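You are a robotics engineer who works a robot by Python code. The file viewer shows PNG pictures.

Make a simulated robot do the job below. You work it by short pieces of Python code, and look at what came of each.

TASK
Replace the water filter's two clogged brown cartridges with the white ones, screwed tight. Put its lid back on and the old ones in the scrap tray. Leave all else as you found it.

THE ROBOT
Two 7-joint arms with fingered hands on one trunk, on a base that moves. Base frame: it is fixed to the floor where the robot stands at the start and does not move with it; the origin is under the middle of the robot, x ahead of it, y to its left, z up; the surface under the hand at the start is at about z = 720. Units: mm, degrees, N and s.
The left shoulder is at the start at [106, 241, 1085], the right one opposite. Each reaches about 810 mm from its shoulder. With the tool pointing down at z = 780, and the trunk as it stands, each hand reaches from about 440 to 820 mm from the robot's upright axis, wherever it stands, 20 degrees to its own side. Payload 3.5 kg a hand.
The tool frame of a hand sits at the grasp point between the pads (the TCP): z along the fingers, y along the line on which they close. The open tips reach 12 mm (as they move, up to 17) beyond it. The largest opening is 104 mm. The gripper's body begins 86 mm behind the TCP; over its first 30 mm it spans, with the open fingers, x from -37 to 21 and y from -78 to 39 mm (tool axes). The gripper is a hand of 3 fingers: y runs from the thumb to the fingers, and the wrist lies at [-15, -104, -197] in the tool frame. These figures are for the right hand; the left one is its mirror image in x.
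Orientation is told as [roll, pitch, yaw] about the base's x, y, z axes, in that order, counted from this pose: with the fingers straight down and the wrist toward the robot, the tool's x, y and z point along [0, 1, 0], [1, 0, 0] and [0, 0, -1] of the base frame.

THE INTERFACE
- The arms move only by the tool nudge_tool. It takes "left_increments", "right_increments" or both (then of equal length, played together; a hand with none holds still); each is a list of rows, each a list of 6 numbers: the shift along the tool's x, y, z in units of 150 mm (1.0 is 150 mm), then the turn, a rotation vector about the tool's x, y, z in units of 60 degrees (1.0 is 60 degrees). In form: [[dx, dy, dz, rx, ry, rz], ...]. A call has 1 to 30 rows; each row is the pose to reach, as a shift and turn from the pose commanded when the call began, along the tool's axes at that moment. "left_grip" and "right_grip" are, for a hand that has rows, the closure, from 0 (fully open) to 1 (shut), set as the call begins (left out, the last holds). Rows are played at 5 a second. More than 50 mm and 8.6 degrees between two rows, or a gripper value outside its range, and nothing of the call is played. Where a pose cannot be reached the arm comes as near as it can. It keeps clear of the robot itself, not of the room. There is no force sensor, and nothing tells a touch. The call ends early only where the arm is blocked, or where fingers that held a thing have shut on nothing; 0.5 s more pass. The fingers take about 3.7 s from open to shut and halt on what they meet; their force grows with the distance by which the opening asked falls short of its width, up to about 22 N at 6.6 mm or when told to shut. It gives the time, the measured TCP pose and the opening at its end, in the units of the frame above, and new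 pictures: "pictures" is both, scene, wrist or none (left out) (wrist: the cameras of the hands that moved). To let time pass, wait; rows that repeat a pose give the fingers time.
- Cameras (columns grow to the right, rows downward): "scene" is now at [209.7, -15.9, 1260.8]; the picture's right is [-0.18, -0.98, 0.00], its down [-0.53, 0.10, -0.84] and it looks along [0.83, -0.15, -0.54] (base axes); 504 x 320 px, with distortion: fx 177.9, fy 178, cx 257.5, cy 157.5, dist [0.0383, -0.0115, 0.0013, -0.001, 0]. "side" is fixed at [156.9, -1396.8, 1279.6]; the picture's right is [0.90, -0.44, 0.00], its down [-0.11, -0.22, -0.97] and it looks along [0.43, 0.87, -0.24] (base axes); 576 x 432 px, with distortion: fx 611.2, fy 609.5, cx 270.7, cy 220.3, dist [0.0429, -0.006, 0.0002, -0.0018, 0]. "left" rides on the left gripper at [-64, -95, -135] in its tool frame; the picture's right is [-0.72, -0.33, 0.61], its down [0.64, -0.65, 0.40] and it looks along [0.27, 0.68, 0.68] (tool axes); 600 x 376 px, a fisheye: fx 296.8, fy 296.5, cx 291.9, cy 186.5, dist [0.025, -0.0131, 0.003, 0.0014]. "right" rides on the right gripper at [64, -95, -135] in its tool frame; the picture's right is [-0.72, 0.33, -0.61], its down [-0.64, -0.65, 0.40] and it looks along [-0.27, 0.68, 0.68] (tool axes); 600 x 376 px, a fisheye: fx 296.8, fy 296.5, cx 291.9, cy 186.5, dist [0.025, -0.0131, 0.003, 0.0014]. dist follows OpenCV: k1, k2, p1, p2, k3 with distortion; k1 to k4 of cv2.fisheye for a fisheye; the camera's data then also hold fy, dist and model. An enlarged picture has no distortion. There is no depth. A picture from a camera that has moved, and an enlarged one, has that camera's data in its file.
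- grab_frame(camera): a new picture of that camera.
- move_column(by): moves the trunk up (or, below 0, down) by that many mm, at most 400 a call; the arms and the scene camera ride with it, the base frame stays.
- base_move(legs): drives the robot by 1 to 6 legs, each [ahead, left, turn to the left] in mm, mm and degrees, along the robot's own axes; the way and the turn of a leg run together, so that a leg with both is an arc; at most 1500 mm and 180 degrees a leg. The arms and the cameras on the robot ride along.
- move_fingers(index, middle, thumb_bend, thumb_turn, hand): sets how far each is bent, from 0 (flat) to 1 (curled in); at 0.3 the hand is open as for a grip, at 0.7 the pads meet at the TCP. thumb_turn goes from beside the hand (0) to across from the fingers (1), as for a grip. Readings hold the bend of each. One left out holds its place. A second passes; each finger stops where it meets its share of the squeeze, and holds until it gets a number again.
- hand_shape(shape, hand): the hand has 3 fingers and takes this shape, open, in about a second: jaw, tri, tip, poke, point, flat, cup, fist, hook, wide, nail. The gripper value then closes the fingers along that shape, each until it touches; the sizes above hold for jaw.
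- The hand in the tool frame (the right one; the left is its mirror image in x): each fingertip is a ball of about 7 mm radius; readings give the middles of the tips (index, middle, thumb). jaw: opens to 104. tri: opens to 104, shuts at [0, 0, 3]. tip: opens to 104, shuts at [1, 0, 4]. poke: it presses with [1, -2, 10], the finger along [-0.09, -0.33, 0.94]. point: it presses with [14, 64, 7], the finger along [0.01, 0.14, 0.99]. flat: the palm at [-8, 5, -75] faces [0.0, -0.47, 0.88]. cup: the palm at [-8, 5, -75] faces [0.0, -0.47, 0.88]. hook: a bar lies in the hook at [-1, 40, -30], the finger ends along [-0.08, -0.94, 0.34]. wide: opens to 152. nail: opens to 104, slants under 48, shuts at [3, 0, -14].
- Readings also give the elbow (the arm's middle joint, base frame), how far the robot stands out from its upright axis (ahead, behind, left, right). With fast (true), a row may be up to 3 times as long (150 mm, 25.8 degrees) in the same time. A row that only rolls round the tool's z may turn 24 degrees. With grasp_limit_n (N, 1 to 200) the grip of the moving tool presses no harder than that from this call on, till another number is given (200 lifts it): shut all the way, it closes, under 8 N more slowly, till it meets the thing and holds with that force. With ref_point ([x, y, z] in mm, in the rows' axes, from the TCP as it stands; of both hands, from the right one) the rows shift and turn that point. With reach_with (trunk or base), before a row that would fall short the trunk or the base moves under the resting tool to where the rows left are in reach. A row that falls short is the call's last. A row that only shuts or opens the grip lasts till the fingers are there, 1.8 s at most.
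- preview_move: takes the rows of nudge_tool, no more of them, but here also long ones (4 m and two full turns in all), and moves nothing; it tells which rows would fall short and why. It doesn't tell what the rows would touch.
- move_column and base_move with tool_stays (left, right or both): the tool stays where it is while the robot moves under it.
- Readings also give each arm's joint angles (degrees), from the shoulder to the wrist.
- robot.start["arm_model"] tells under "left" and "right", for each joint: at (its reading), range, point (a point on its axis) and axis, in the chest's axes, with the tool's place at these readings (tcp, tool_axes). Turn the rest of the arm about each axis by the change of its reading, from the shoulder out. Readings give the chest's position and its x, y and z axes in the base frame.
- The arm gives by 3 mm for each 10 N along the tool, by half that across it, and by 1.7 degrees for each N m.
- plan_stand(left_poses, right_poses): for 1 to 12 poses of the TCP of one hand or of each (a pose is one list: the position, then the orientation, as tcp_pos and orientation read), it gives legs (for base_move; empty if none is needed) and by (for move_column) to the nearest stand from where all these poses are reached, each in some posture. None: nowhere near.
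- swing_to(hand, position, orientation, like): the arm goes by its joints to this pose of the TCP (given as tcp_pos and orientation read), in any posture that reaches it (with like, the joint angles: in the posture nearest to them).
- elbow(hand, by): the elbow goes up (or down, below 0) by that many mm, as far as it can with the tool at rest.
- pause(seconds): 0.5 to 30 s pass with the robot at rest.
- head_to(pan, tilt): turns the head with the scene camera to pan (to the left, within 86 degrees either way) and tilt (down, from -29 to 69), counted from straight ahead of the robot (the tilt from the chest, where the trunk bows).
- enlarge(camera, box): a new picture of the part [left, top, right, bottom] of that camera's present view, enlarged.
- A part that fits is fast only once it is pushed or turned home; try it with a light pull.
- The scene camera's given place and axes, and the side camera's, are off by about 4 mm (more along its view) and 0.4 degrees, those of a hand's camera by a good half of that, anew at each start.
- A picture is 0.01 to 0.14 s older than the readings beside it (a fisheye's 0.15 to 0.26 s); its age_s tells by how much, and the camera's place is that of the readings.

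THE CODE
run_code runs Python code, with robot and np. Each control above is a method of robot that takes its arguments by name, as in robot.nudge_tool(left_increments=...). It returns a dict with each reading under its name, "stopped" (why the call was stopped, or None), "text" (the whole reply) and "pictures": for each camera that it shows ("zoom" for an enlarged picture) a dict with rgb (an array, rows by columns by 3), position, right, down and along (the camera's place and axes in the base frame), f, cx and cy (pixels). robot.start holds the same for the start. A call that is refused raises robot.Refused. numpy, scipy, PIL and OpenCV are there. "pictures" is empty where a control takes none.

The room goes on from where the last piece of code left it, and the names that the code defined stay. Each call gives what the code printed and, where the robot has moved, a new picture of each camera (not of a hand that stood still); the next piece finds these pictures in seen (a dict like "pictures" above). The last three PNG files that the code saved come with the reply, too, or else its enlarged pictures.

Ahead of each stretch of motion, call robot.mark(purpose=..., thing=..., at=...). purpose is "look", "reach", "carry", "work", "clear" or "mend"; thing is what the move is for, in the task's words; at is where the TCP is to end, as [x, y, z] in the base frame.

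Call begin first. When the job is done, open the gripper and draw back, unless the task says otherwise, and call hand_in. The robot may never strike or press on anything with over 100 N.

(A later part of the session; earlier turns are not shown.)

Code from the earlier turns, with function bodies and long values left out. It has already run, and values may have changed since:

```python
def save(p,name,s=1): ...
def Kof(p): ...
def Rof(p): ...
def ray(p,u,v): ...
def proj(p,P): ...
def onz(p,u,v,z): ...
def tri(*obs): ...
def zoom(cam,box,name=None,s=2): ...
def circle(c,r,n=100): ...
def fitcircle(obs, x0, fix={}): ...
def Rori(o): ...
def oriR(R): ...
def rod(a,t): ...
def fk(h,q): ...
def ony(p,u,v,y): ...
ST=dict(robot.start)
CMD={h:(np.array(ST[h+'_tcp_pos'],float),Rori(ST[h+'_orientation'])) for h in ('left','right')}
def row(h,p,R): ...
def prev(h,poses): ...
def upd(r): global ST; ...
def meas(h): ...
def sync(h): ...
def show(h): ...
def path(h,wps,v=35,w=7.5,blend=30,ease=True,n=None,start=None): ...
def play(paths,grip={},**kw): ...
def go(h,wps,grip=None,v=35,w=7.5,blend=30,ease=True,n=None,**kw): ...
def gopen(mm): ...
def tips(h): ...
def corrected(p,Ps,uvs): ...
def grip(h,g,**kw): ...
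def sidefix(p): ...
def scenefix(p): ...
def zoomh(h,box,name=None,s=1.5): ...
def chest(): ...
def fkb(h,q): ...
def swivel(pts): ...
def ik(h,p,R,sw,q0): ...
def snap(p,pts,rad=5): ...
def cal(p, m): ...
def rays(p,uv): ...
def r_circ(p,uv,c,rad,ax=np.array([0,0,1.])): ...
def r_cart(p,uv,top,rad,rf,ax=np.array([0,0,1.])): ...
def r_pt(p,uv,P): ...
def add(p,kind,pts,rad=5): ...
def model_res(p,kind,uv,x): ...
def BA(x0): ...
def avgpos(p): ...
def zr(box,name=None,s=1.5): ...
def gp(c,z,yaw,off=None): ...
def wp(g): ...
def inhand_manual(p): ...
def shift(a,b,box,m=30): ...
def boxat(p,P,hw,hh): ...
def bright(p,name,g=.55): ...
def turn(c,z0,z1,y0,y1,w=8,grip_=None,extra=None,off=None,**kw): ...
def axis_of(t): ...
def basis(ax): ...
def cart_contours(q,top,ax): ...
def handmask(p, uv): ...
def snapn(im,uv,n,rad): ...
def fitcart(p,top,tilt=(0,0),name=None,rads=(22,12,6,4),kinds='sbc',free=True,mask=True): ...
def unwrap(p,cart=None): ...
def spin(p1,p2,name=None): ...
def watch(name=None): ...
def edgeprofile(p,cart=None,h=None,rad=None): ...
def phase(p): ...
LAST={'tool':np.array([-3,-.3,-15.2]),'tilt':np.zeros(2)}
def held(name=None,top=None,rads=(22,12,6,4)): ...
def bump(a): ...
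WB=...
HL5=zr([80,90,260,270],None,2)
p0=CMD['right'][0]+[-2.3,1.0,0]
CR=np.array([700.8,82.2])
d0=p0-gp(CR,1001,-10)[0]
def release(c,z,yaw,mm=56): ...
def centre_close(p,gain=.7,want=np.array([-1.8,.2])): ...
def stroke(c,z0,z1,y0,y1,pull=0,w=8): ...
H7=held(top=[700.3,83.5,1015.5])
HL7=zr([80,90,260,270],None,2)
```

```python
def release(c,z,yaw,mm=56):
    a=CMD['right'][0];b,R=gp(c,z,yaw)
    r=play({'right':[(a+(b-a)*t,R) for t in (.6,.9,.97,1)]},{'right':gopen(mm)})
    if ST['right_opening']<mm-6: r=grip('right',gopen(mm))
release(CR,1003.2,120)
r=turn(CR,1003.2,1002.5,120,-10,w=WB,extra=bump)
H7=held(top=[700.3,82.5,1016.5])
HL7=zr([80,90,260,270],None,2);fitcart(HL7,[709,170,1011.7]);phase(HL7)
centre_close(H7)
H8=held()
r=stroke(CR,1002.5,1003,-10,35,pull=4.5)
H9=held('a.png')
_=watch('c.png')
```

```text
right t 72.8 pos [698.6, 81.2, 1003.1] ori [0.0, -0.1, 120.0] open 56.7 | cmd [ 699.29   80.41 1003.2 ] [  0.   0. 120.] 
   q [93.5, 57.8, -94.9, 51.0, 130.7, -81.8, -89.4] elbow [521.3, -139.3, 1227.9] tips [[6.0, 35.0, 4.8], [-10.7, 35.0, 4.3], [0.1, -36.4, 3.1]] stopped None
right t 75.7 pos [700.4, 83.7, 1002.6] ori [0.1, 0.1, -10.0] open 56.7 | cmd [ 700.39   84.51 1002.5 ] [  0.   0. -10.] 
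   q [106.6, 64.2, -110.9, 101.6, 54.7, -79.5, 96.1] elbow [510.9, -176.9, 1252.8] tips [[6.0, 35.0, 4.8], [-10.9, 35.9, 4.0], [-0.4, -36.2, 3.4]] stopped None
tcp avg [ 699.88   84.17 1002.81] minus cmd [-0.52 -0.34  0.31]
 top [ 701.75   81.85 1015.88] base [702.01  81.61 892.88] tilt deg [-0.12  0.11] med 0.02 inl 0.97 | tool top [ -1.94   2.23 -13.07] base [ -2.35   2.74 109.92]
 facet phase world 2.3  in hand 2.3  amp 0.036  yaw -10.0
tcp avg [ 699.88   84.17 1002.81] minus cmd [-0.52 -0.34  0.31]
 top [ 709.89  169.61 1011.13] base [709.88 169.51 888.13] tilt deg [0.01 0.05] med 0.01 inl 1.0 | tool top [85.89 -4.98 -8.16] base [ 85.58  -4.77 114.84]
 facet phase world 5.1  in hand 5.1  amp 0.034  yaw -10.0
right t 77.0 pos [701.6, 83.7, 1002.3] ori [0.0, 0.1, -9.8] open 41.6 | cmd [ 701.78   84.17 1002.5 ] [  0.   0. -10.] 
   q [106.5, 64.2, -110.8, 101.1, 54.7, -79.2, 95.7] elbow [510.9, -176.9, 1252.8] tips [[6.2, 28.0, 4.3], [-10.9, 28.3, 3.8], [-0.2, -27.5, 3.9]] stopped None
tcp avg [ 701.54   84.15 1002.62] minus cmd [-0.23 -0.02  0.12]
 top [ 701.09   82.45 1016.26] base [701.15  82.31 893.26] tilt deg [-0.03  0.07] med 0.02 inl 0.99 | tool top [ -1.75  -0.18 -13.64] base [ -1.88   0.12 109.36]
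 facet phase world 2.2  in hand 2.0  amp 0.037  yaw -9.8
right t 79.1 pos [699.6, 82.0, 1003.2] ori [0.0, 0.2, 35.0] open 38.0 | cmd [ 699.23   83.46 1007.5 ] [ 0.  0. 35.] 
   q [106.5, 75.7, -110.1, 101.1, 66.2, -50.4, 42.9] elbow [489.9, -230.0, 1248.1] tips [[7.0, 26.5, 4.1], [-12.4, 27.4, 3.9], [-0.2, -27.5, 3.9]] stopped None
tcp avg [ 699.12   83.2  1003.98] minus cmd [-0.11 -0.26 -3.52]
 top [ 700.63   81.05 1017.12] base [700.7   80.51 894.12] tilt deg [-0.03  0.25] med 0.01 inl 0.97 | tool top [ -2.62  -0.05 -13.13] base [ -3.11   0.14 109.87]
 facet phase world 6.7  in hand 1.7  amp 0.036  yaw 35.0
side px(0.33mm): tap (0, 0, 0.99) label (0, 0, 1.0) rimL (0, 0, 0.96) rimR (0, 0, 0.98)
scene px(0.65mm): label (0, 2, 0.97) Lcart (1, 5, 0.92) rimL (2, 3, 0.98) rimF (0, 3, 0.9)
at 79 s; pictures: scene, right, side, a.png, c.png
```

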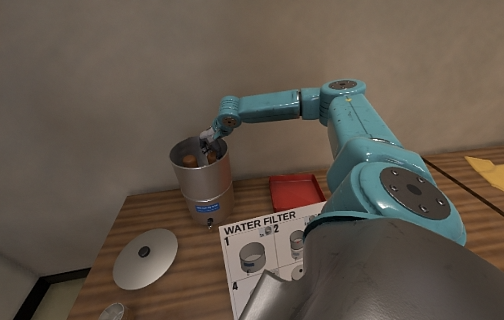

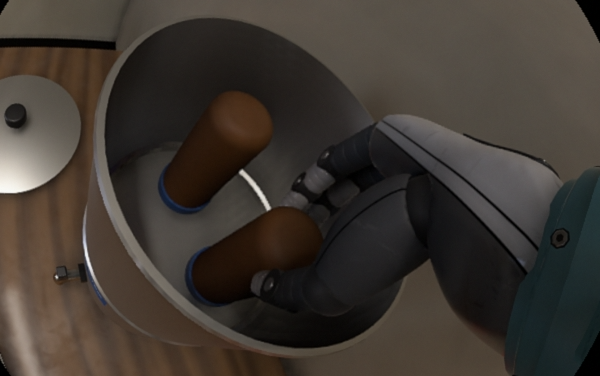

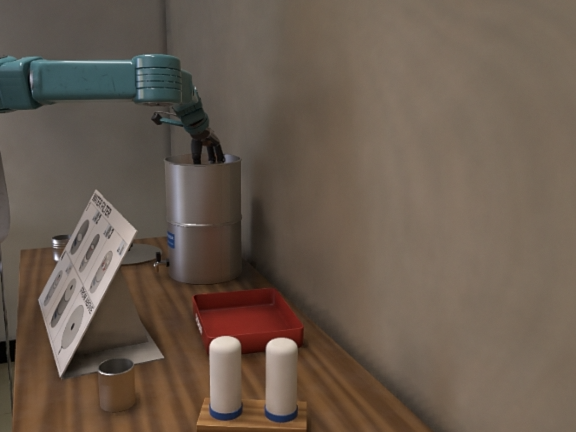

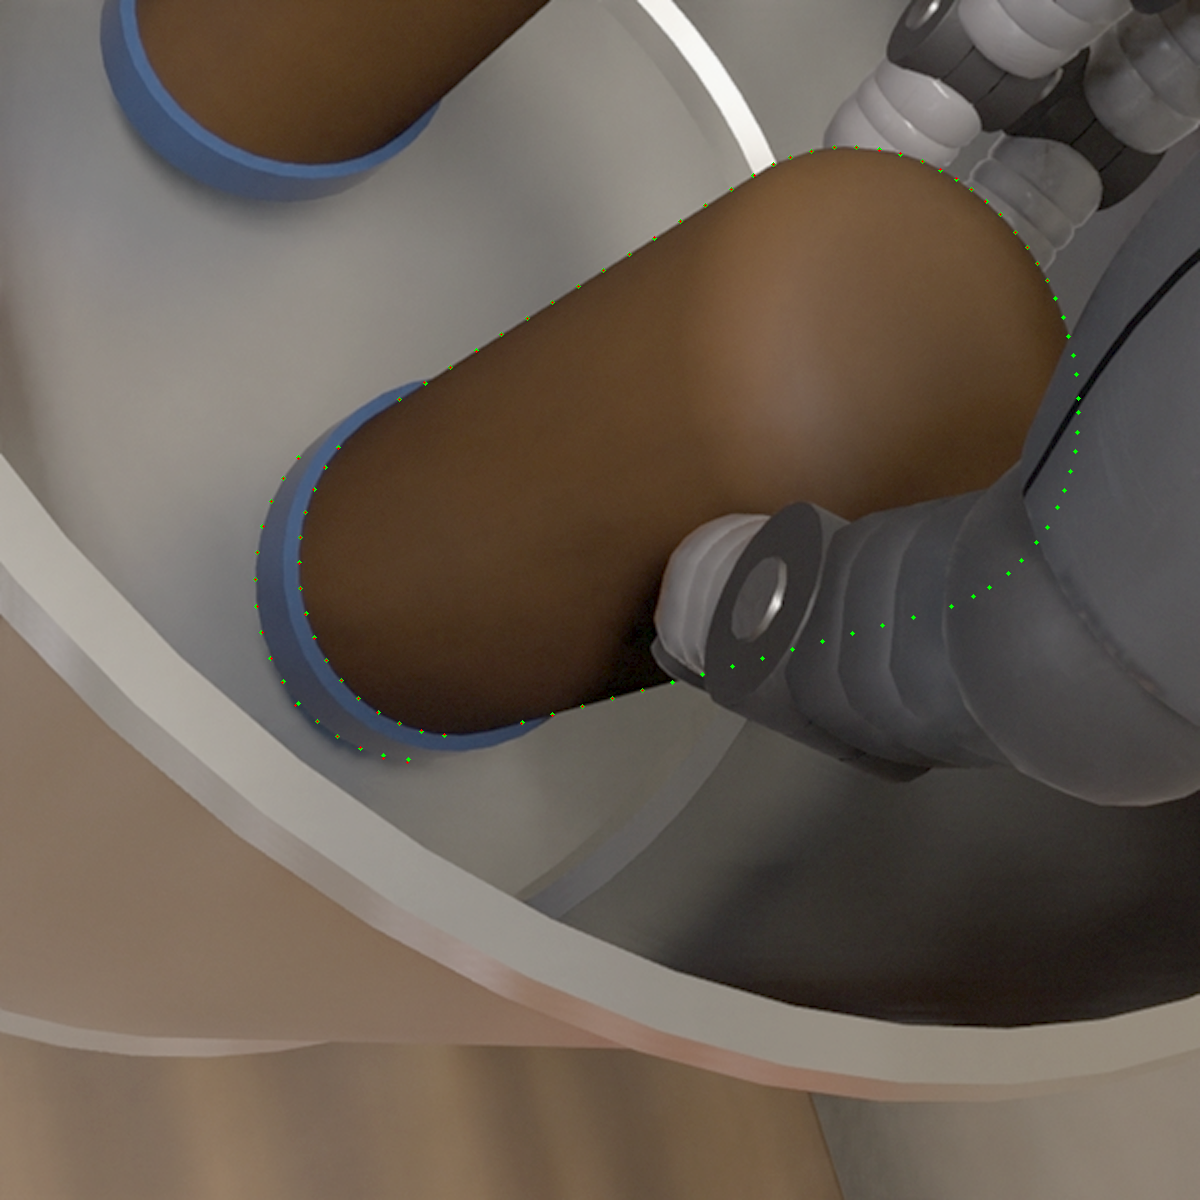

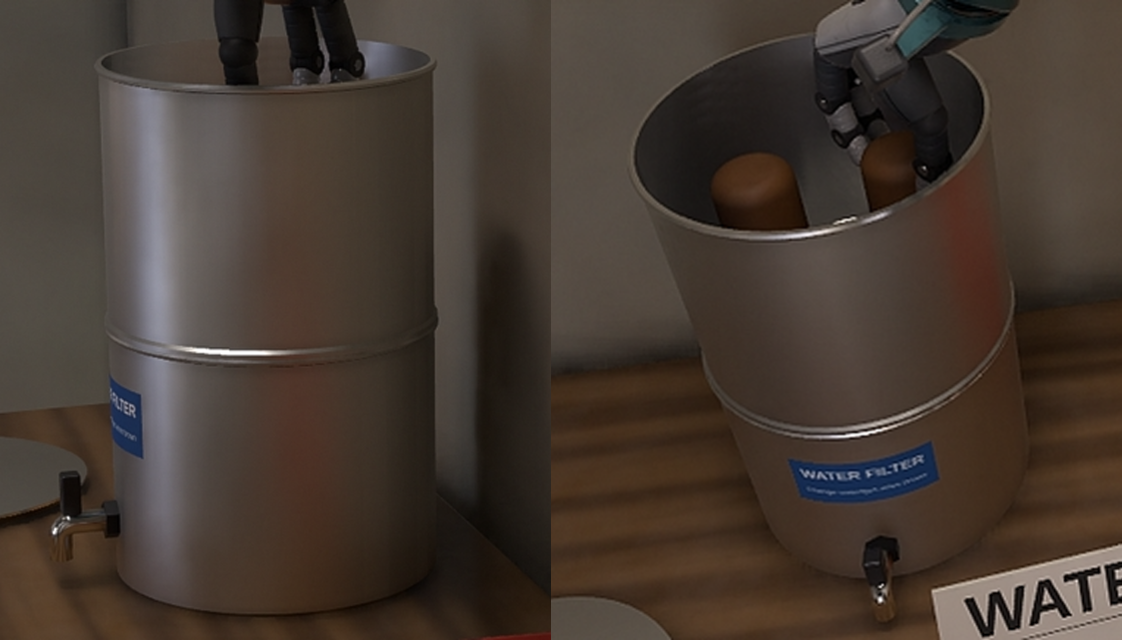

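```python
r=turn(CR,1007.2,1008,35,120)
p=zr([160,180,340,360],None,1)
Zs11=zoom('scene',[160,125,245,179],'b.png')
_=watch()
```

```text
right t 82.1 pos [699.9, 80.6, 1004.8] ori [0.1, 0.0, 120.2] open 37.8 | cmd [ 699.29   80.41 1008.  ] [  0.   0. 120.] 
   q [95.1, 57.4, -97.4, 50.5, 132.0, -81.9, -89.9] elbow [520.8, -137.4, 1231.4] tips [[7.0, 26.5, 4.1], [-12.4, 27.4, 3.9], [-0.2, -27.5, 3.9]] stopped None
tcp avg [ 698.91   81.04 1004.89] minus cmd [-0.38  0.63 -3.11]
side px(0.33mm): tap (0, 0, 0.99) label (0, 0, 1.0) rimL (-1, 0, 0.97) rimR (-2, 0, 0.97)
scene px(0.65mm): label (0, 0, 0.99) Lcart (-2, 2, 0.95) rimL (-2, 0, 0.98) rimF (0, 0, 0.97)
at 82 s; pictures: scene, right, side, b.png
```

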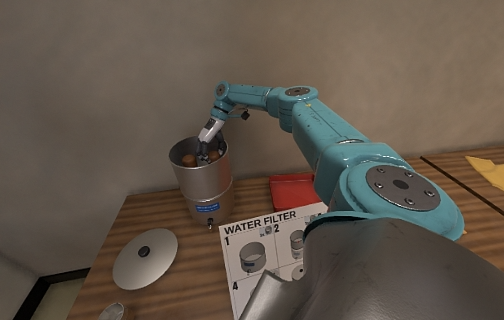

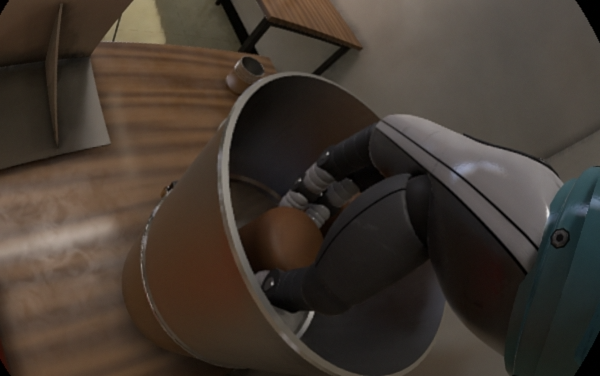

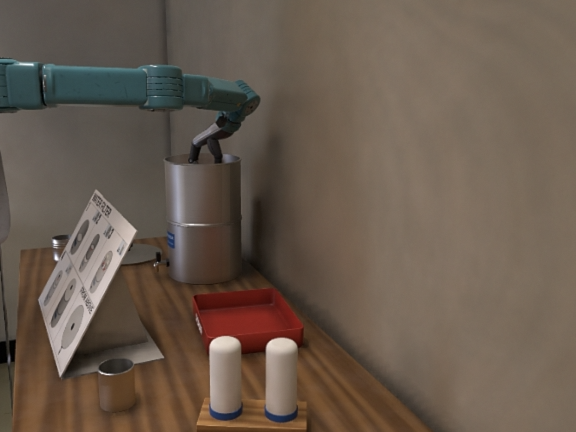

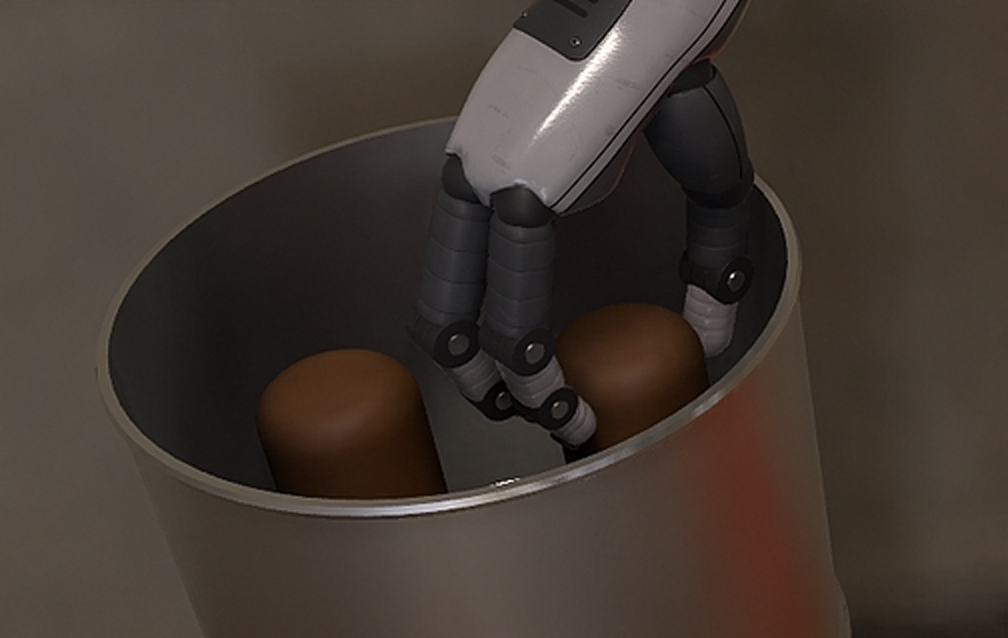

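```python
release(CR,1004.5,120)
r=turn(CR,1004.5,1003,120,-10,w=WB,extra=bump)
H7=held(top=[700.3,82.5,1017.5])
HL7=zr([80,90,260,270],None,2);fitcart(HL7,[709,170,1011.7]);phase(HL7)
centre_close(H7)
H8=held()
r=stroke(CR,1003,1003.8,-10,85,pull=4.5)
p=zr([160,180,340,360],None,1)
Zs11=zoom('scene',[160,125,245,179],'b.png')
_=watch()
```

```text
right t 83.2 pos [699.7, 81.1, 1005.0] ori [0.0, 0.0, 120.2] open 55.5 | cmd [ 699.29   80.41 1004.5 ] [  0.   0. 120.] 
   q [94.9, 57.1, -97.2, 50.1, 132.1, -82.0, -90.2] elbow [520.7, -136.6, 1228.3] tips [[5.5, 34.6, 3.6], [-11.3, 35.5, 4.4], [0.1, -37.0, 3.0]] stopped None
right t 86.0 pos [701.1, 85.0, 1002.5] ori [0.3, 0.0, -9.9] open 56.8 | cmd [ 700.39   84.51 1003.  ] [  0.   0. -10.] 
   q [110.2, 63.7, -114.9, 101.9, 55.8, -78.6, 97.0] elbow [513.0, -172.0, 1264.3] tips [[5.5, 34.6, 3.6], [-11.0, 34.4, 3.8], [-0.3, -35.7, 2.9]] stopped None
tcp avg [ 700.2    85.51 1003.33] minus cmd [-0.19  1.    0.33]
 top [ 701.02   83.97 1017.88] base [701.58  83.5  894.88] tilt deg [-0.26  0.22] med 0.02 inl 0.99 | tool top [ -1.3    1.07 -14.55] base [ -2.31   1.7  108.44]
 facet phase world 0.3  in hand 0.2  amp 0.037  yaw -9.9
tcp avg [ 700.2    85.51 1003.33] minus cmd [-0.19  1.    0.33]
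 top [ 711.64  171.38 1011.69] base [711.66 171.14 888.69] tilt deg [-0.01  0.11] med 0.02 inl 1.0 | tool top [86.6 -3.5 -7.9] base [ 85.73  -3.44 115.1 ]
 facet phase world 3.7  in hand 3.6  amp 0.027  yaw -9.9
right t 87.9 pos [700.0, 85.4, 1002.6] ori [0.1, -0.1, -9.9] open 38.7 | cmd [ 701.06   84.76 1003.  ] [  0.   0. -10.] 
   q [110.1, 63.5, -114.9, 101.6, 55.8, -78.4, 96.8] elbow [517.1, -174.0, 1258.5] tips [[5.5, 27.9, 4.7], [-11.9, 29.1, 3.4], [-0.1, -27.5, 2.4]] stopped None
tcp avg [ 700.33   86.56 1002.53] minus cmd [-0.73  1.8  -0.47]
 top [ 701.05   84.43 1017.05] base [701.16  84.35 894.05] tilt deg [-0.05  0.04] med 0.03 inl 1.0 | tool top [ -1.95   1.11 -14.52] base [ -2.22   1.01 108.47]
 facet phase world 2.1  in hand 2.0  amp 0.039  yaw -9.9
right t 91.3 pos [698.6, 81.1, 1005.1] ori [0.0, 0.0, 85.0] open 37.7 | cmd [ 698.54   81.59 1008.3 ] [ 0.  0. 85.] 
   q [103.2, 71.7, -106.8, 78.6, 121.0, -52.8, -47.7] elbow [498.1, -212.6, 1243.4] tips [[7.0, 27.8, 3.2], [-11.9, 29.1, 3.4], [0.0, -27.1, 3.1]] stopped None
tcp avg [ 697.72   81.53 1005.15] minus cmd [-0.82 -0.06 -3.15]
side px(0.33mm): tap (0, 0, 0.99) label (0, 0, 1.0) rimL (-3, -1, 0.97) rimR (-3, -2, 0.97)
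scene px(0.65mm): label (0, 0, 0.99) Lcart (-3, 2, 0.91) rimL (-4, 1, 0.99) rimF (-6, 1, 0.97)
at 91 s; pictures: scene, right, side, b.png
```

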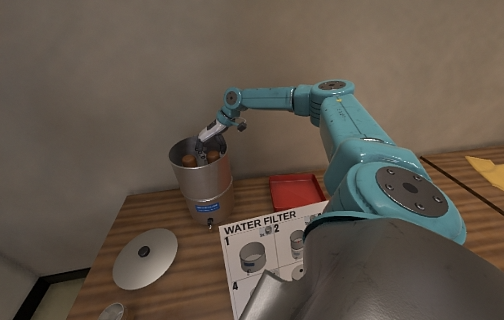

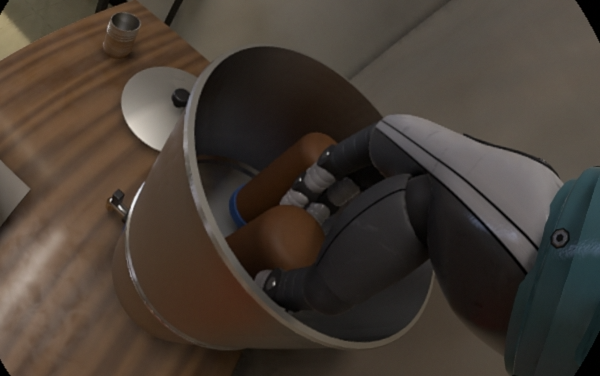

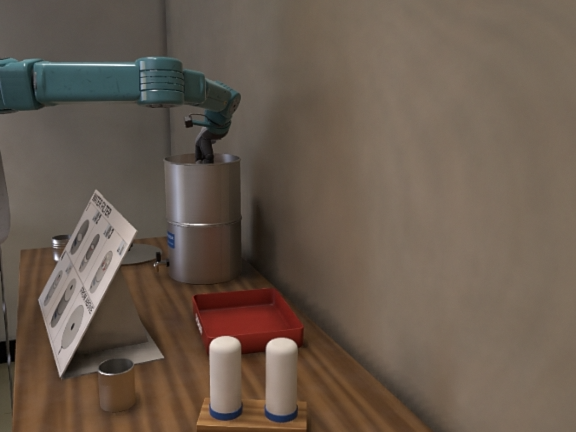

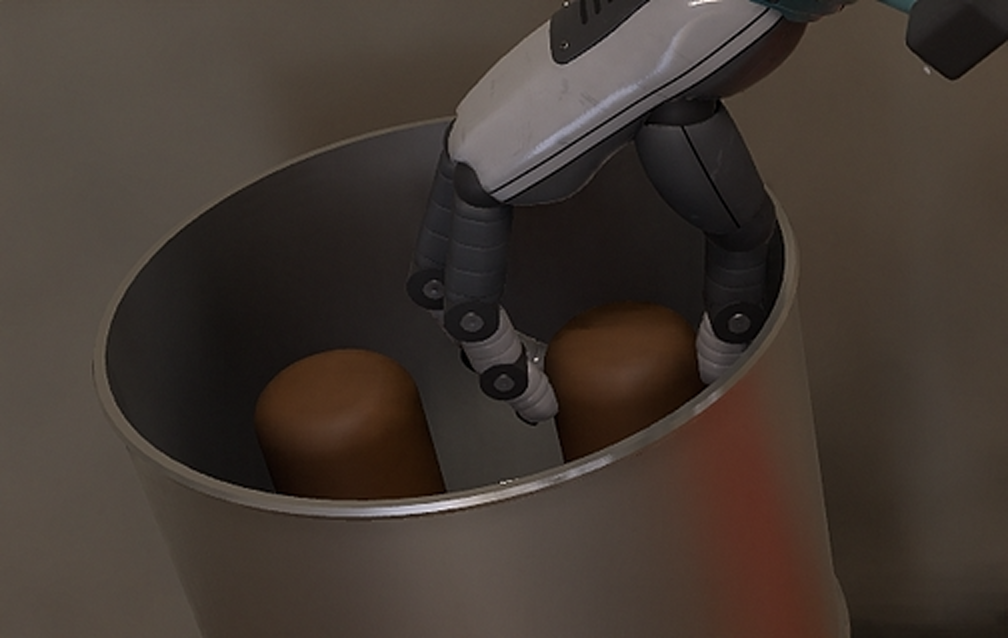

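```python
def lag():
    p=zr([160,180,340,360],None,1);return p['cmd'][0][2]-p['tcp'][0][2]
r=turn(CR,1008.3,1009,85,120)
lg=lag();_=watch()
if lg>2.3:
    release(CR,1005,120)
    r=turn(CR,1005,1004.5,120,-10,w=WB,extra=bump)
    H7=held('a.png',top=[700.3,82.5,1018.5])
    HL7=zr([80,90,260,270],None,2);fitcart(HL7,[710,170.5,1011.7]);phase(HL7)
```

```text
right t 92.9 pos [699.3, 81.7, 1006.6] ori [0.0, -0.2, 119.8] open 37.4 | cmd [ 699.29   80.41 1009.  ] [  0.   0. 120.] 
   q [97.5, 57.6, -101.8, 51.1, 134.8, -80.7, -90.3] elbow [522.3, -137.9, 1236.6] tips [[7.0, 27.8, 3.2], [-11.9, 29.1, 3.4], [0.7, -27.4, 3.5]] stopped None
tcp avg [ 699.55   81.63 1006.52] minus cmd [ 0.25  1.22 -2.48]
side px(0.33mm): tap (0, 0, 0.99) label (0, 0, 1.0) rimL (-4, -2, 0.96) rimR (-5, -4, 0.96)
scene px(0.65mm): label (0, 0, 0.99) Lcart (-4, 2, 0.94) rimL (-5, 1, 0.98) rimF (-4, 0, 0.98)
right t 94.1 pos [699.2, 79.9, 1003.9] ori [0.0, -0.2, 119.8] open 57.8 | cmd [ 699.29   80.41 1005.  ] [  0.   0. 120.] 
   q [97.1, 57.4, -101.6, 50.6, 134.9, -80.8, -90.6] elbow [520.0, -136.7, 1235.8] tips [[7.3, 36.1, 3.7], [-11.7, 35.2, 4.2], [0.2, -37.3, 3.2]] stopped None
right t 97.0 pos [699.9, 84.3, 1003.3] ori [-0.1, 0.0, -10.0] open 57.3 | cmd [ 700.39   84.51 1004.5 ] [  0.   0. -10.] 
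   q [109.9, 63.2, -115.2, 101.3, 56.0, -78.4, 96.9] elbow [514.3, -173.7, 1264.0] tips [[6.9, 35.2, 3.9], [-11.7, 35.2, 4.2], [-0.5, -36.5, 3.1]] stopped None
tcp avg [ 700.05   84.87 1004.51] minus cmd [-0.34  0.36  0.01]
 top [ 699.54   83.8  1018.48] base [699.66  82.98 895.48] tilt deg [-0.06  0.39] med 0.03 inl 0.99 | tool top [ -1.17  -0.32 -13.97] base [ -1.75  -0.06 109.02]
 facet phase world 1.5  in hand 1.5  amp 0.039  yaw -10.0
tcp avg [ 700.05   84.87 1004.51] minus cmd [-0.34  0.36  0.01]
 top [ 708.9   171.41 1010.97] base [708.63 170.74 887.97] tilt deg [0.12 0.31] med 0.01 inl 1.0 | tool top [86.75 -6.31 -6.61] base [ 86.25  -6.46 116.38]
 facet phase world 4.2  in hand 4.2  amp 0.036  yaw -10.0
at 97 s; pictures: scene, right, side, a.png
```

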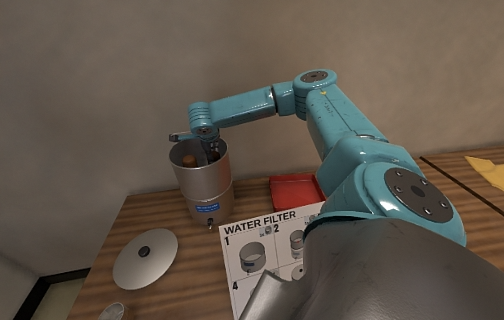

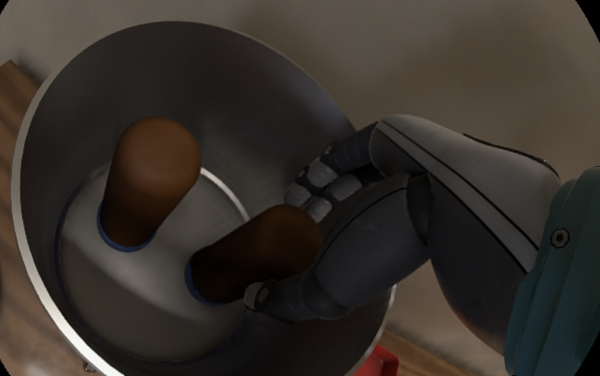

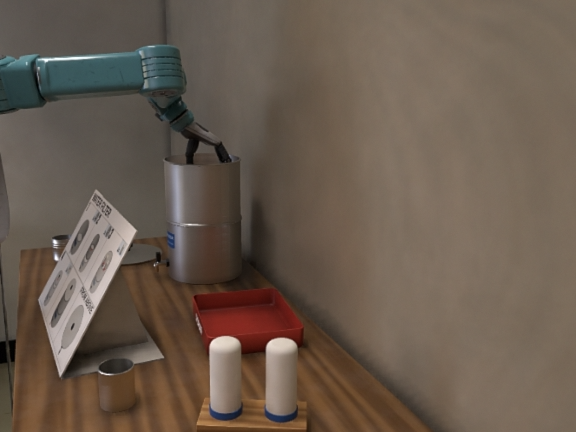

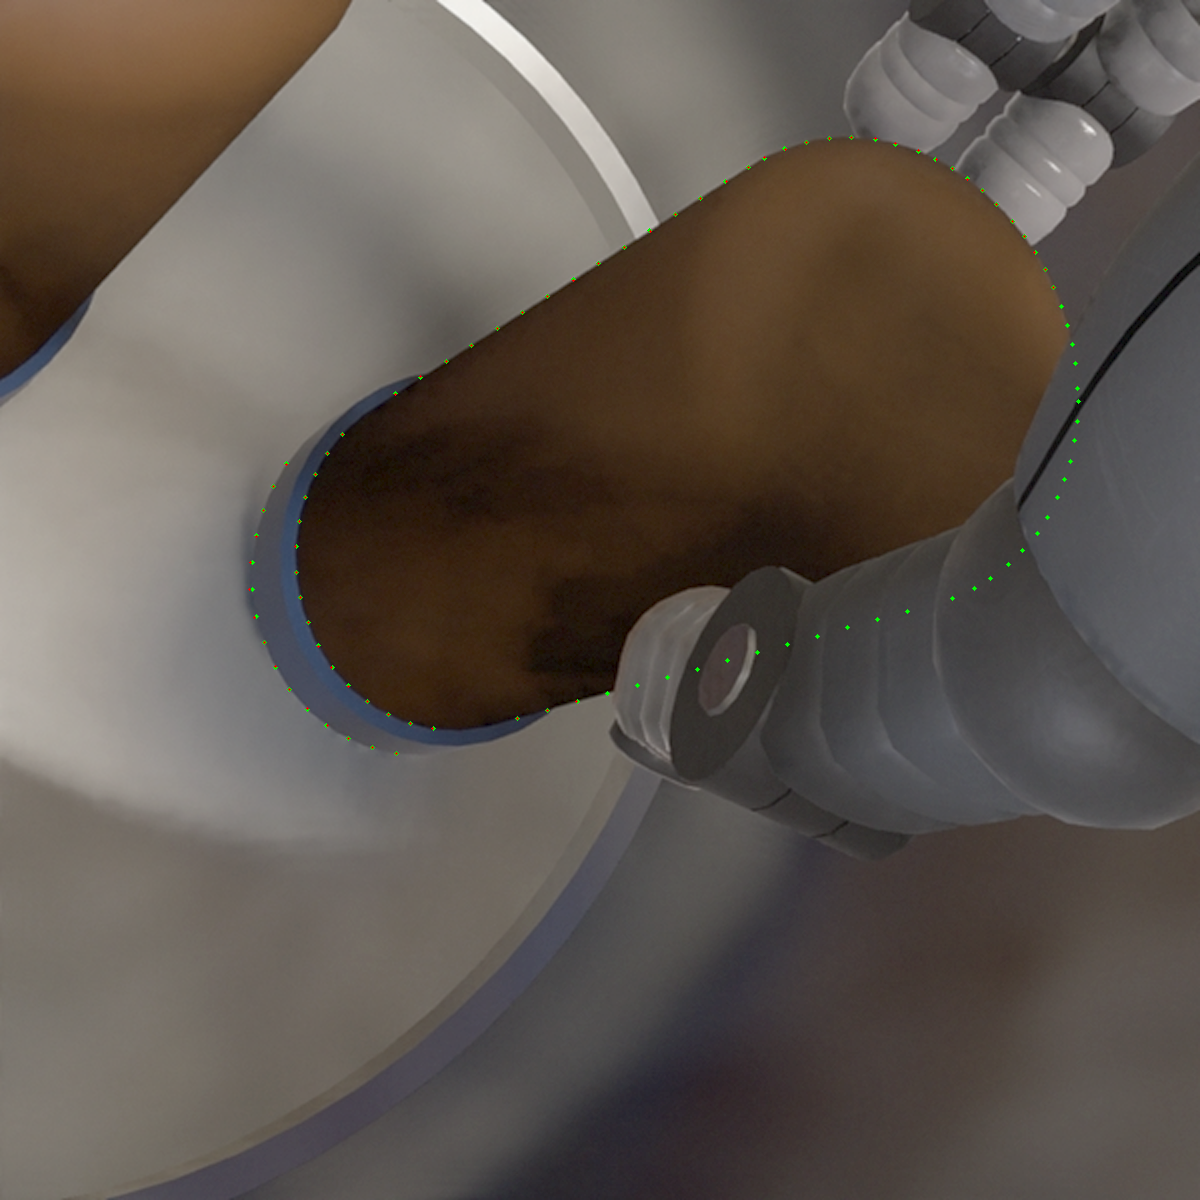

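```python
centre_close(H7)
H8=held()
CR=np.array([701.2,81.6])
r=stroke(CR,1004.5,1005.6,-10,122,pull=4)
lg=lag()
Zs11=zoom('scene',[160,125,245,179],'b.png')
_=watch()
```

```text
right t 98.5 pos [701.1, 84.4, 1004.5] ori [0.0, 0.0, -10.0] open 37.5 | cmd [ 700.39   84.51 1004.5 ] [  0.   0. -10.] 
   q [109.8, 63.2, -115.2, 101.2, 55.9, -78.3, 96.9] elbow [507.5, -169.9, 1263.7] tips [[6.5, 26.9, 4.3], [-11.2, 27.8, 4.0], [1.0, -28.5, 2.8]] stopped None
tcp avg [ 700.92   84.89 1004.95] minus cmd [0.53 0.38 0.45]
 top [ 700.02   83.06 1019.18] base [700.3   82.98 896.18] tilt deg [-0.13  0.03] med 0.01 inl 1.0 | tool top [ -1.96  -0.57 -14.23] base [ -1.98  -0.28 108.77]
 facet phase world 2.1  in hand 2.1  amp 0.029  yaw -10.0
right t 102.3 pos [699.8, 79.5, 1007.3] ori [0.0, -0.3, 121.8] open 36.5 | cmd [ 699.76   79.76 1009.6 ] [  0.   0. 122.] 
   q [97.9, 56.3, -103.4, 48.6, 136.3, -82.4, -93.3] elbow [521.4, -133.7, 1238.9] tips [[6.5, 25.9, 4.3], [-11.4, 26.6, 4.8], [0.3, -29.2, 3.0]] stopped None
tcp avg [ 699.23   79.08 1007.1 ] minus cmd [-0.53 -0.67 -2.5 ]
side px(0.33mm): tap (0, 0, 0.99) label (0, 0, 1.0) rimL (0, 0, 0.96) rimR (0, 0, 0.97)
scene px(0.65mm): label (0, 0, 1.0) Lcart (2, 2, 0.94) rimL (2, 0, 0.99) rimF (1, 0, 0.97)
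at 102 s; pictures: scene, right, side, b.png
```

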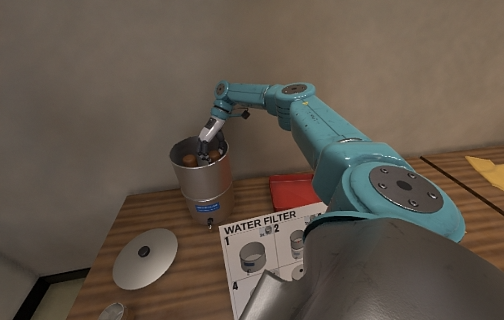

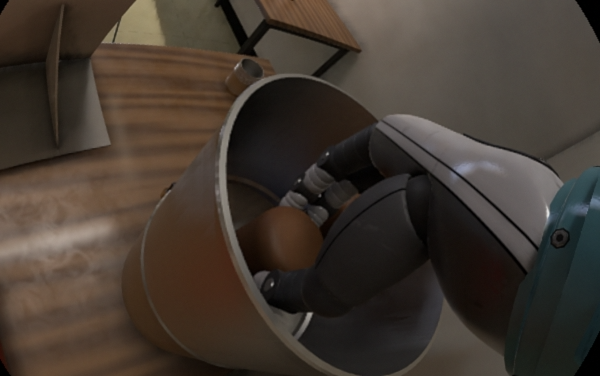

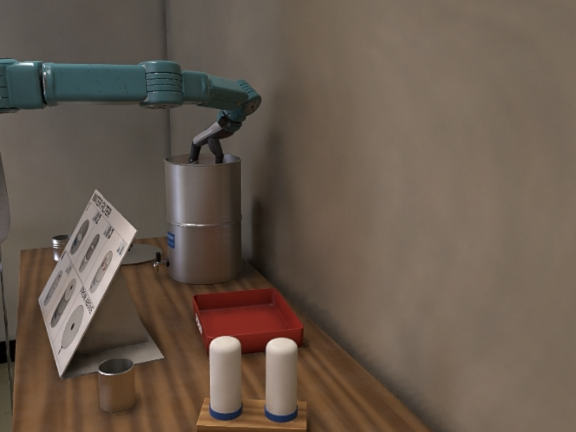

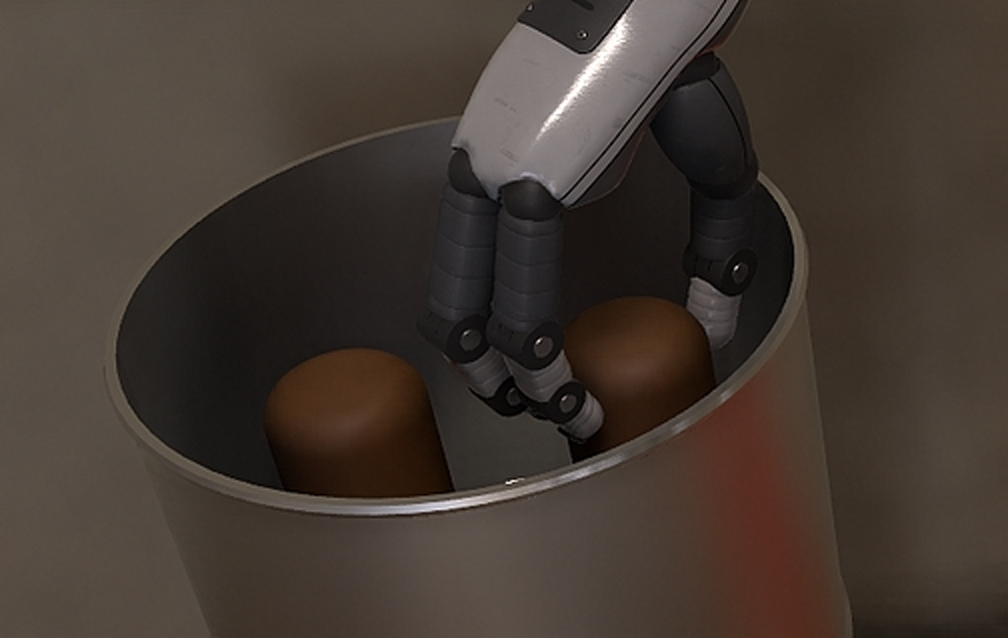

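```python
def unscrew_R(z,top,y1=122,pull=4.5):
    global H7,H8,HL7
    release(CR,z,oriR(CMD['right'][1])[2])
    r=turn(CR,z,z,oriR(CMD['right'][1])[2],-10,w=WB,extra=bump)
    H7=held(top=[700.3,82.5,top])
    HL7=zr([80,90,260,270],None,2);fitcart(HL7,[710,170.5,1011.7]);phase(HL7)
    print('RISE',H7['cart'][0][2]-HL7['cart'][0][2])
    if np.degrees(np.arccos(H7['cart'][1][2]))>2 or np.linalg.norm(LAST['tool'][:2]-[-1.8,.2])>4.5: print('odd pose');return
    centre_close(H7)
    H8=held()
    r=stroke(CR,z,z+1.1*(y1+10)/130,-10,y1,pull=pull)
    print('LAG',lag())
    zoom('scene',[160,125,245,179],'b.png')
    watch()
unscrew_R(1006,1019.5)
```

```text
right t 103.6 pos [699.6, 79.8, 1005.2] ori [0.0, -0.2, 121.8] open 56.1 | cmd [ 699.76   79.76 1006.  ] [  0.   0. 122.] 
   q [97.8, 56.1, -103.3, 48.5, 136.2, -82.3, -93.2] elbow [522.5, -129.3, 1234.7] tips [[6.9, 35.2, 4.3], [-11.1, 34.3, 3.5], [-0.9, -36.9, 2.8]] stopped None
right t 106.4 pos [700.5, 82.5, 1007.5] ori [0.1, 0.0, -10.1] open 56.1 | cmd [ 700.79   83.91 1006.  ] [  0.   0. -10.] 
   q [112.8, 63.2, -118.4, 101.6, 56.9, -77.4, 97.4] elbow [511.7, -172.1, 1270.1] tips [[6.3, 35.4, 4.0], [-11.1, 34.3, 3.5], [-0.1, -36.3, 2.4]] stopped None
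tcp avg [ 700.72   83.73 1007.29] minus cmd [-0.07 -0.18  1.29]
 top [ 700.97   81.62 1020.73] base [701.2   81.51 897.73] tilt deg [-0.11  0.05] med 0.02 inl 0.97 | tool top [ -2.02   0.61 -13.44] base [ -2.29   0.86 109.56]
 facet phase world 2.8  in hand 2.9  amp 0.031  yaw -10.1
tcp avg [ 700.72   83.73 1007.29] minus cmd [-0.07 -0.18  1.29]
 top [ 710.2   169.25 1012.72] base [710.1  169.3  889.72] tilt deg [ 0.04 -0.02] med 0.02 inl 1.0 | tool top [85.86 -5.67 -5.27] base [ 85.68  -5.77 117.73]
 facet phase world 4.2  in hand 4.3  amp 0.038  yaw -10.1
RISE 8.016192251542293
right t 107.8 pos [701.2, 84.1, 1006.5] ori [0.1, 0.0, -9.8] open 40.7 | cmd [ 700.79   83.91 1006.  ] [  0.   0. -10.] 
   q [112.8, 63.1, -118.4, 101.5, 56.9, -77.2, 97.1] elbow [512.4, -174.2, 1271.5] tips [[5.7, 28.1, 3.8], [-12.3, 29.0, 4.5], [0.1, -26.8, 3.2]] stopped None
tcp avg [ 701.88   84.45 1006.94] minus cmd [1.09 0.54 0.94]
 top [ 701.7    81.86 1020.  ] base [701.87  81.6  897.  ] tilt deg [-0.08  0.12] med 0.02 inl 0.99 | tool top [ -2.56   0.27 -13.06] base [ -3.     0.47 109.94]
 facet phase world 4.7  in hand 4.5  amp 0.030  yaw -9.8
right t 111.8 pos [700.5, 77.1, 1008.9] ori [0.2, 0.2, 121.9] open 37.8 | cmd [ 699.76   79.76 1011.62] [  0.   0. 122.] 
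   q [99.0, 56.4, -104.4, 49.1, 136.3, -82.6, -92.9] elbow [519.9, -136.0, 1240.4] tips [[6.3, 25.9, 4.3], [-10.8, 27.4, 3.6], [-0.8, -28.0, 2.8]] stopped None
tcp avg [ 699.84   78.06 1008.97] minus cmd [ 0.08 -1.69 -2.64]
LAG 2.6436067202207596
side px(0.33mm): tap (0, 0, 0.99) label (0, 0, 1.0) rimL (1, 0, 0.96) rimR (1, 0, 0.98)
scene px(0.65mm): label (0, 0, 0.92) Lcart (0, 1, 0.95) rimL (1, -2, 0.98) rimF (1, -2, 0.98)
at 112 s; pictures: scene, side, b.png
```

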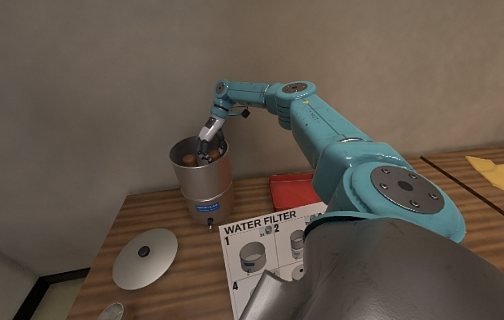

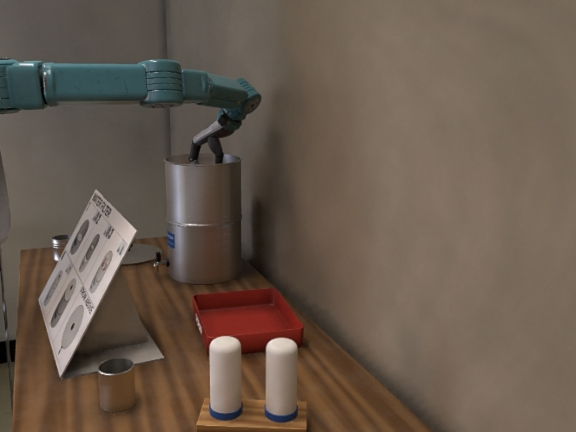

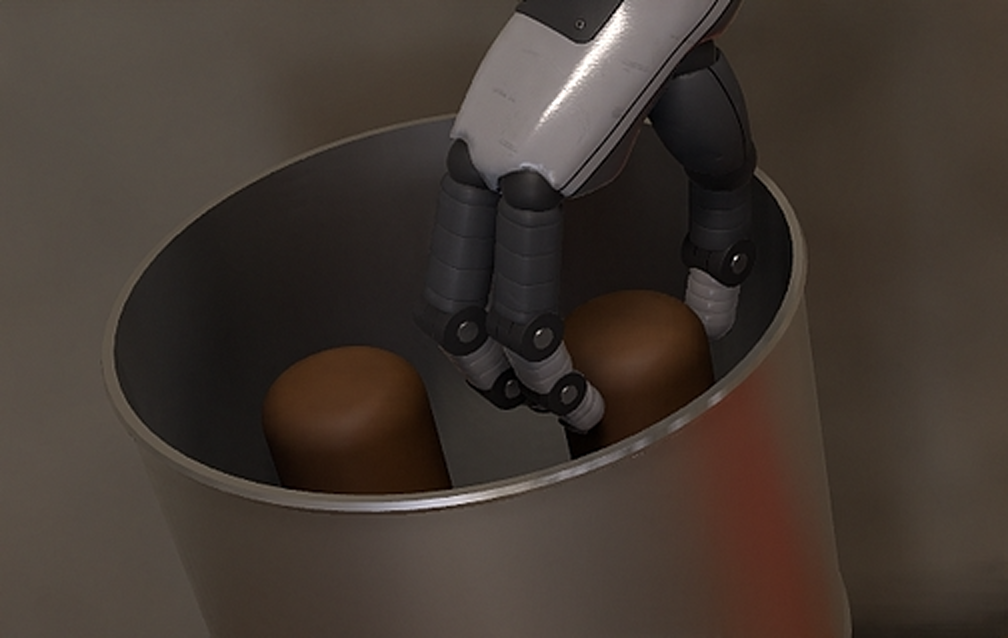

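```python
unscrew_R(1006.5,1020.8,y1=60)
```

```text
right t 113.0 pos [699.4, 79.7, 1007.0] ori [0.2, 0.1, 121.9] open 56.1 | cmd [ 699.76   79.76 1006.5 ] [  0.   0. 122.] 
   q [98.4, 56.2, -104.0, 48.7, 136.4, -82.5, -93.2] elbow [522.7, -132.9, 1236.6] tips [[5.9, 35.3, 4.4], [-11.2, 34.3, 4.7], [-0.4, -37.7, 3.3]] stopped None
right t 115.8 pos [700.8, 83.8, 1007.7] ori [0.2, -0.1, -10.0] open 56.1 | cmd [ 700.79   83.91 1006.5 ] [  0.   0. -10.] 
   q [115.3, 62.3, -122.2, 101.6, 57.5, -75.9, 98.4] elbow [515.2, -171.3, 1278.8] tips [[5.9, 35.3, 4.4], [-11.2, 34.3, 4.7], [0.0, -35.6, 3.7]] stopped None
tcp avg [ 700.53   84.7  1007.17] minus cmd [-0.27  0.79  0.67]
 top [ 701.75   82.69 1022.47] base [702.84  81.92 899.48] tilt deg [-0.51  0.36] med 0.02 inl 1.0 | tool top [ -1.72   1.58 -15.3 ] base [ -2.72   2.57 107.69]
 facet phase world 6.8  in hand 6.8  amp 0.031  yaw -10.0
tcp avg [ 700.53   84.7  1007.17] minus cmd [-0.27  0.79  0.67]
 top [ 708.94  170.2  1012.89] base [709.45 169.86 889.89] tilt deg [-0.23  0.16] med 0.02 inl 1.0 | tool top [85.68 -6.55 -5.43] base [ 85.01  -6.21 117.57]
 facet phase world 5.5  in hand 5.5  amp 0.036  yaw -10.0
RISE 9.586653794454492
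right t 117.1 pos [700.0, 83.4, 1006.6] ori [0.0, 0.0, -10.0] open 42.5 | cmd [ 701.76   83.8  1006.5 ] [  0.   0. -10.] 
   q [115.2, 62.3, -122.2, 101.5, 57.7, -75.8, 98.3] elbow [515.2, -171.3, 1278.8] tips [[6.0, 29.9, 2.4], [-11.3, 30.7, 4.0], [0.3, -25.5, 3.2]] stopped None
tcp avg [ 700.47   83.59 1006.5 ] minus cmd [-1.29 -0.22  0.  ]
 top [ 702.39   81.71 1020.85] base [702.52  81.41 897.85] tilt deg [-0.06  0.14] med 0.01 inl 0.99 | tool top [ -1.52   2.21 -14.35] base [ -1.79   2.39 108.65]
 facet phase world 6.9  in hand 6.9  amp 0.034  yaw -10.0
right t 119.7 pos [699.3, 82.0, 1013.4] ori [0.0, 0.0, 60.1] open 39.6 | cmd [ 698.89   82.01 1011.59] [ 0.  0. 60.] 
   q [114.6, 75.4, -118.9, 92.1, 96.9, -42.4, -4.2] elbow [487.5, -231.5, 1260.2] tips [[5.8, 29.0, 3.3], [-11.6, 30.2, 4.3], [0.3, -25.5, 3.2]] stopped None
tcp avg [ 698.97   82.08 1012.75] minus cmd [0.07 0.07 1.16]
LAG -1.1576923076922867
side px(0.33mm): tap (0, 0, 0.99) label (0, 0, 1.0) rimL (1, 0, 0.97) rimR (1, 0, 0.99)
scene px(0.65mm): label (0, 2, 0.93) Lcart (1, 4, 0.91) rimL (1, 1, 0.99) rimF (-1, 2, 0.96)
at 120 s; pictures: scene, right, side, b.png
```

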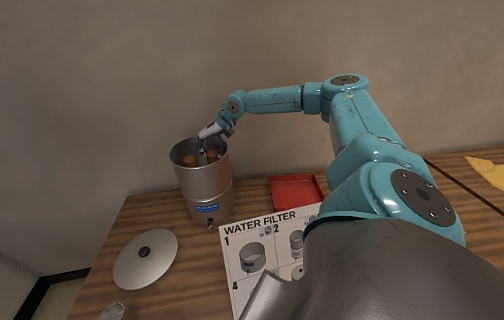

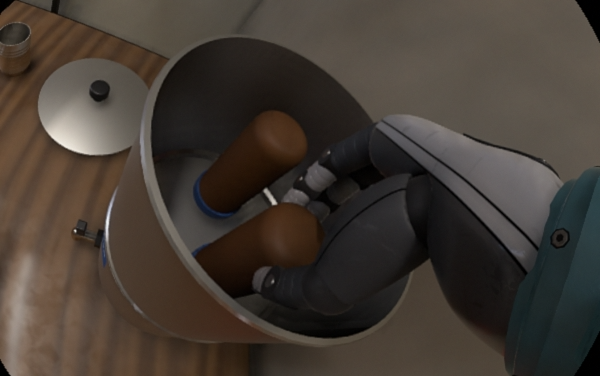

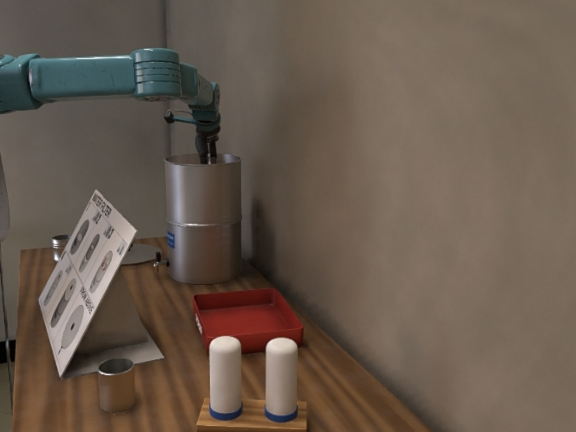

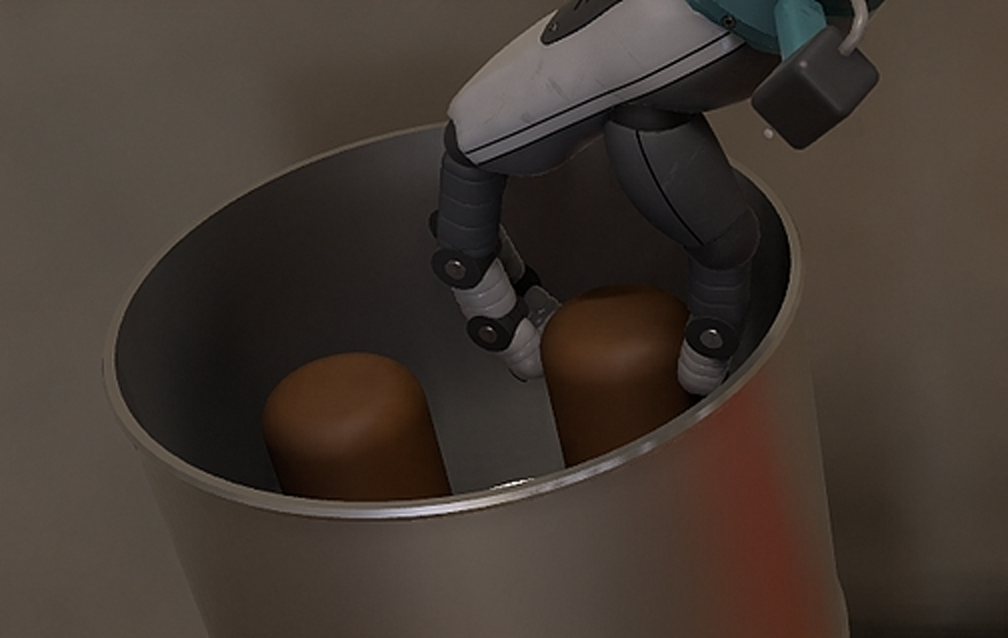

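```python
robot.mark(purpose='carry',thing='right-hand brown cartridge',at=[665,-290,800])
print(prev('right',[[700,84,1050,0,0,50],[695,90,1195,0,0,10]]))
r=go('right',[wp(gp(CR,1045,48)),wp(gp([701,86],1100,28)),wp(gp([697,92],1197,0))],v=22,blend=15)
H10=held('a.png')
_=watch()
Zd10=sidefix(zoom('side',[150,90,246,162],'c.png'))
Zr8=zr([70,110,295,335],'b.png',2)
```

```text
every row is in reach
right fingertips at the last pose, as now bent (base frame): [[723.0, 101.0, 1191.0], [726.0, 84.0, 1191.0], [669.0, 86.0, 1192.0]]
right t 122.4 pos [697.2, 93.6, 1196.4] ori [0.3, 0.1, -0.1] open 39.3 | cmd [ 696.2   94.2 1197. ] [0. 0. 0.] 
   q [138.1, 60.0, -117.5, 95.2, 75.6, -87.0, 72.3] elbow [489.6, -181.5, 1341.0] tips [[5.8, 29.0, 3.3], [-11.6, 30.2, 4.3], [1.1, -26.0, 2.8]] stopped None
tcp avg [ 696.83   94.32 1196.75] minus cmd [ 0.63  0.12 -0.25]
 top [ 698.22   92.5  1211.69] base [ 698.23   93.5  1088.69] tilt deg [-0.01 -0.47] med 0.02 inl 1.0 | tool top [ -1.74   1.37 -14.95] base [ -1.38   1.6  108.05]
 facet phase world 7.2  in hand 7.3  amp 0.030  yaw -0.1
side px(0.33mm): tap (0, 0, 0.99) label (0, 0, 1.0) rimL (1, 0, 0.98) rimR (1, 0, 0.98)
scene px(0.65mm): label (0, 0, 0.97) Lcart (1, 3, 0.87) rimL (1, -1, 0.99) rimF (0, -1, 0.97)
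tcp avg [ 696.83   94.32 1196.75] minus cmd [ 0.63  0.12 -0.25]
at 122 s; pictures: scene, right, side, a.png, c.png, b.png
```

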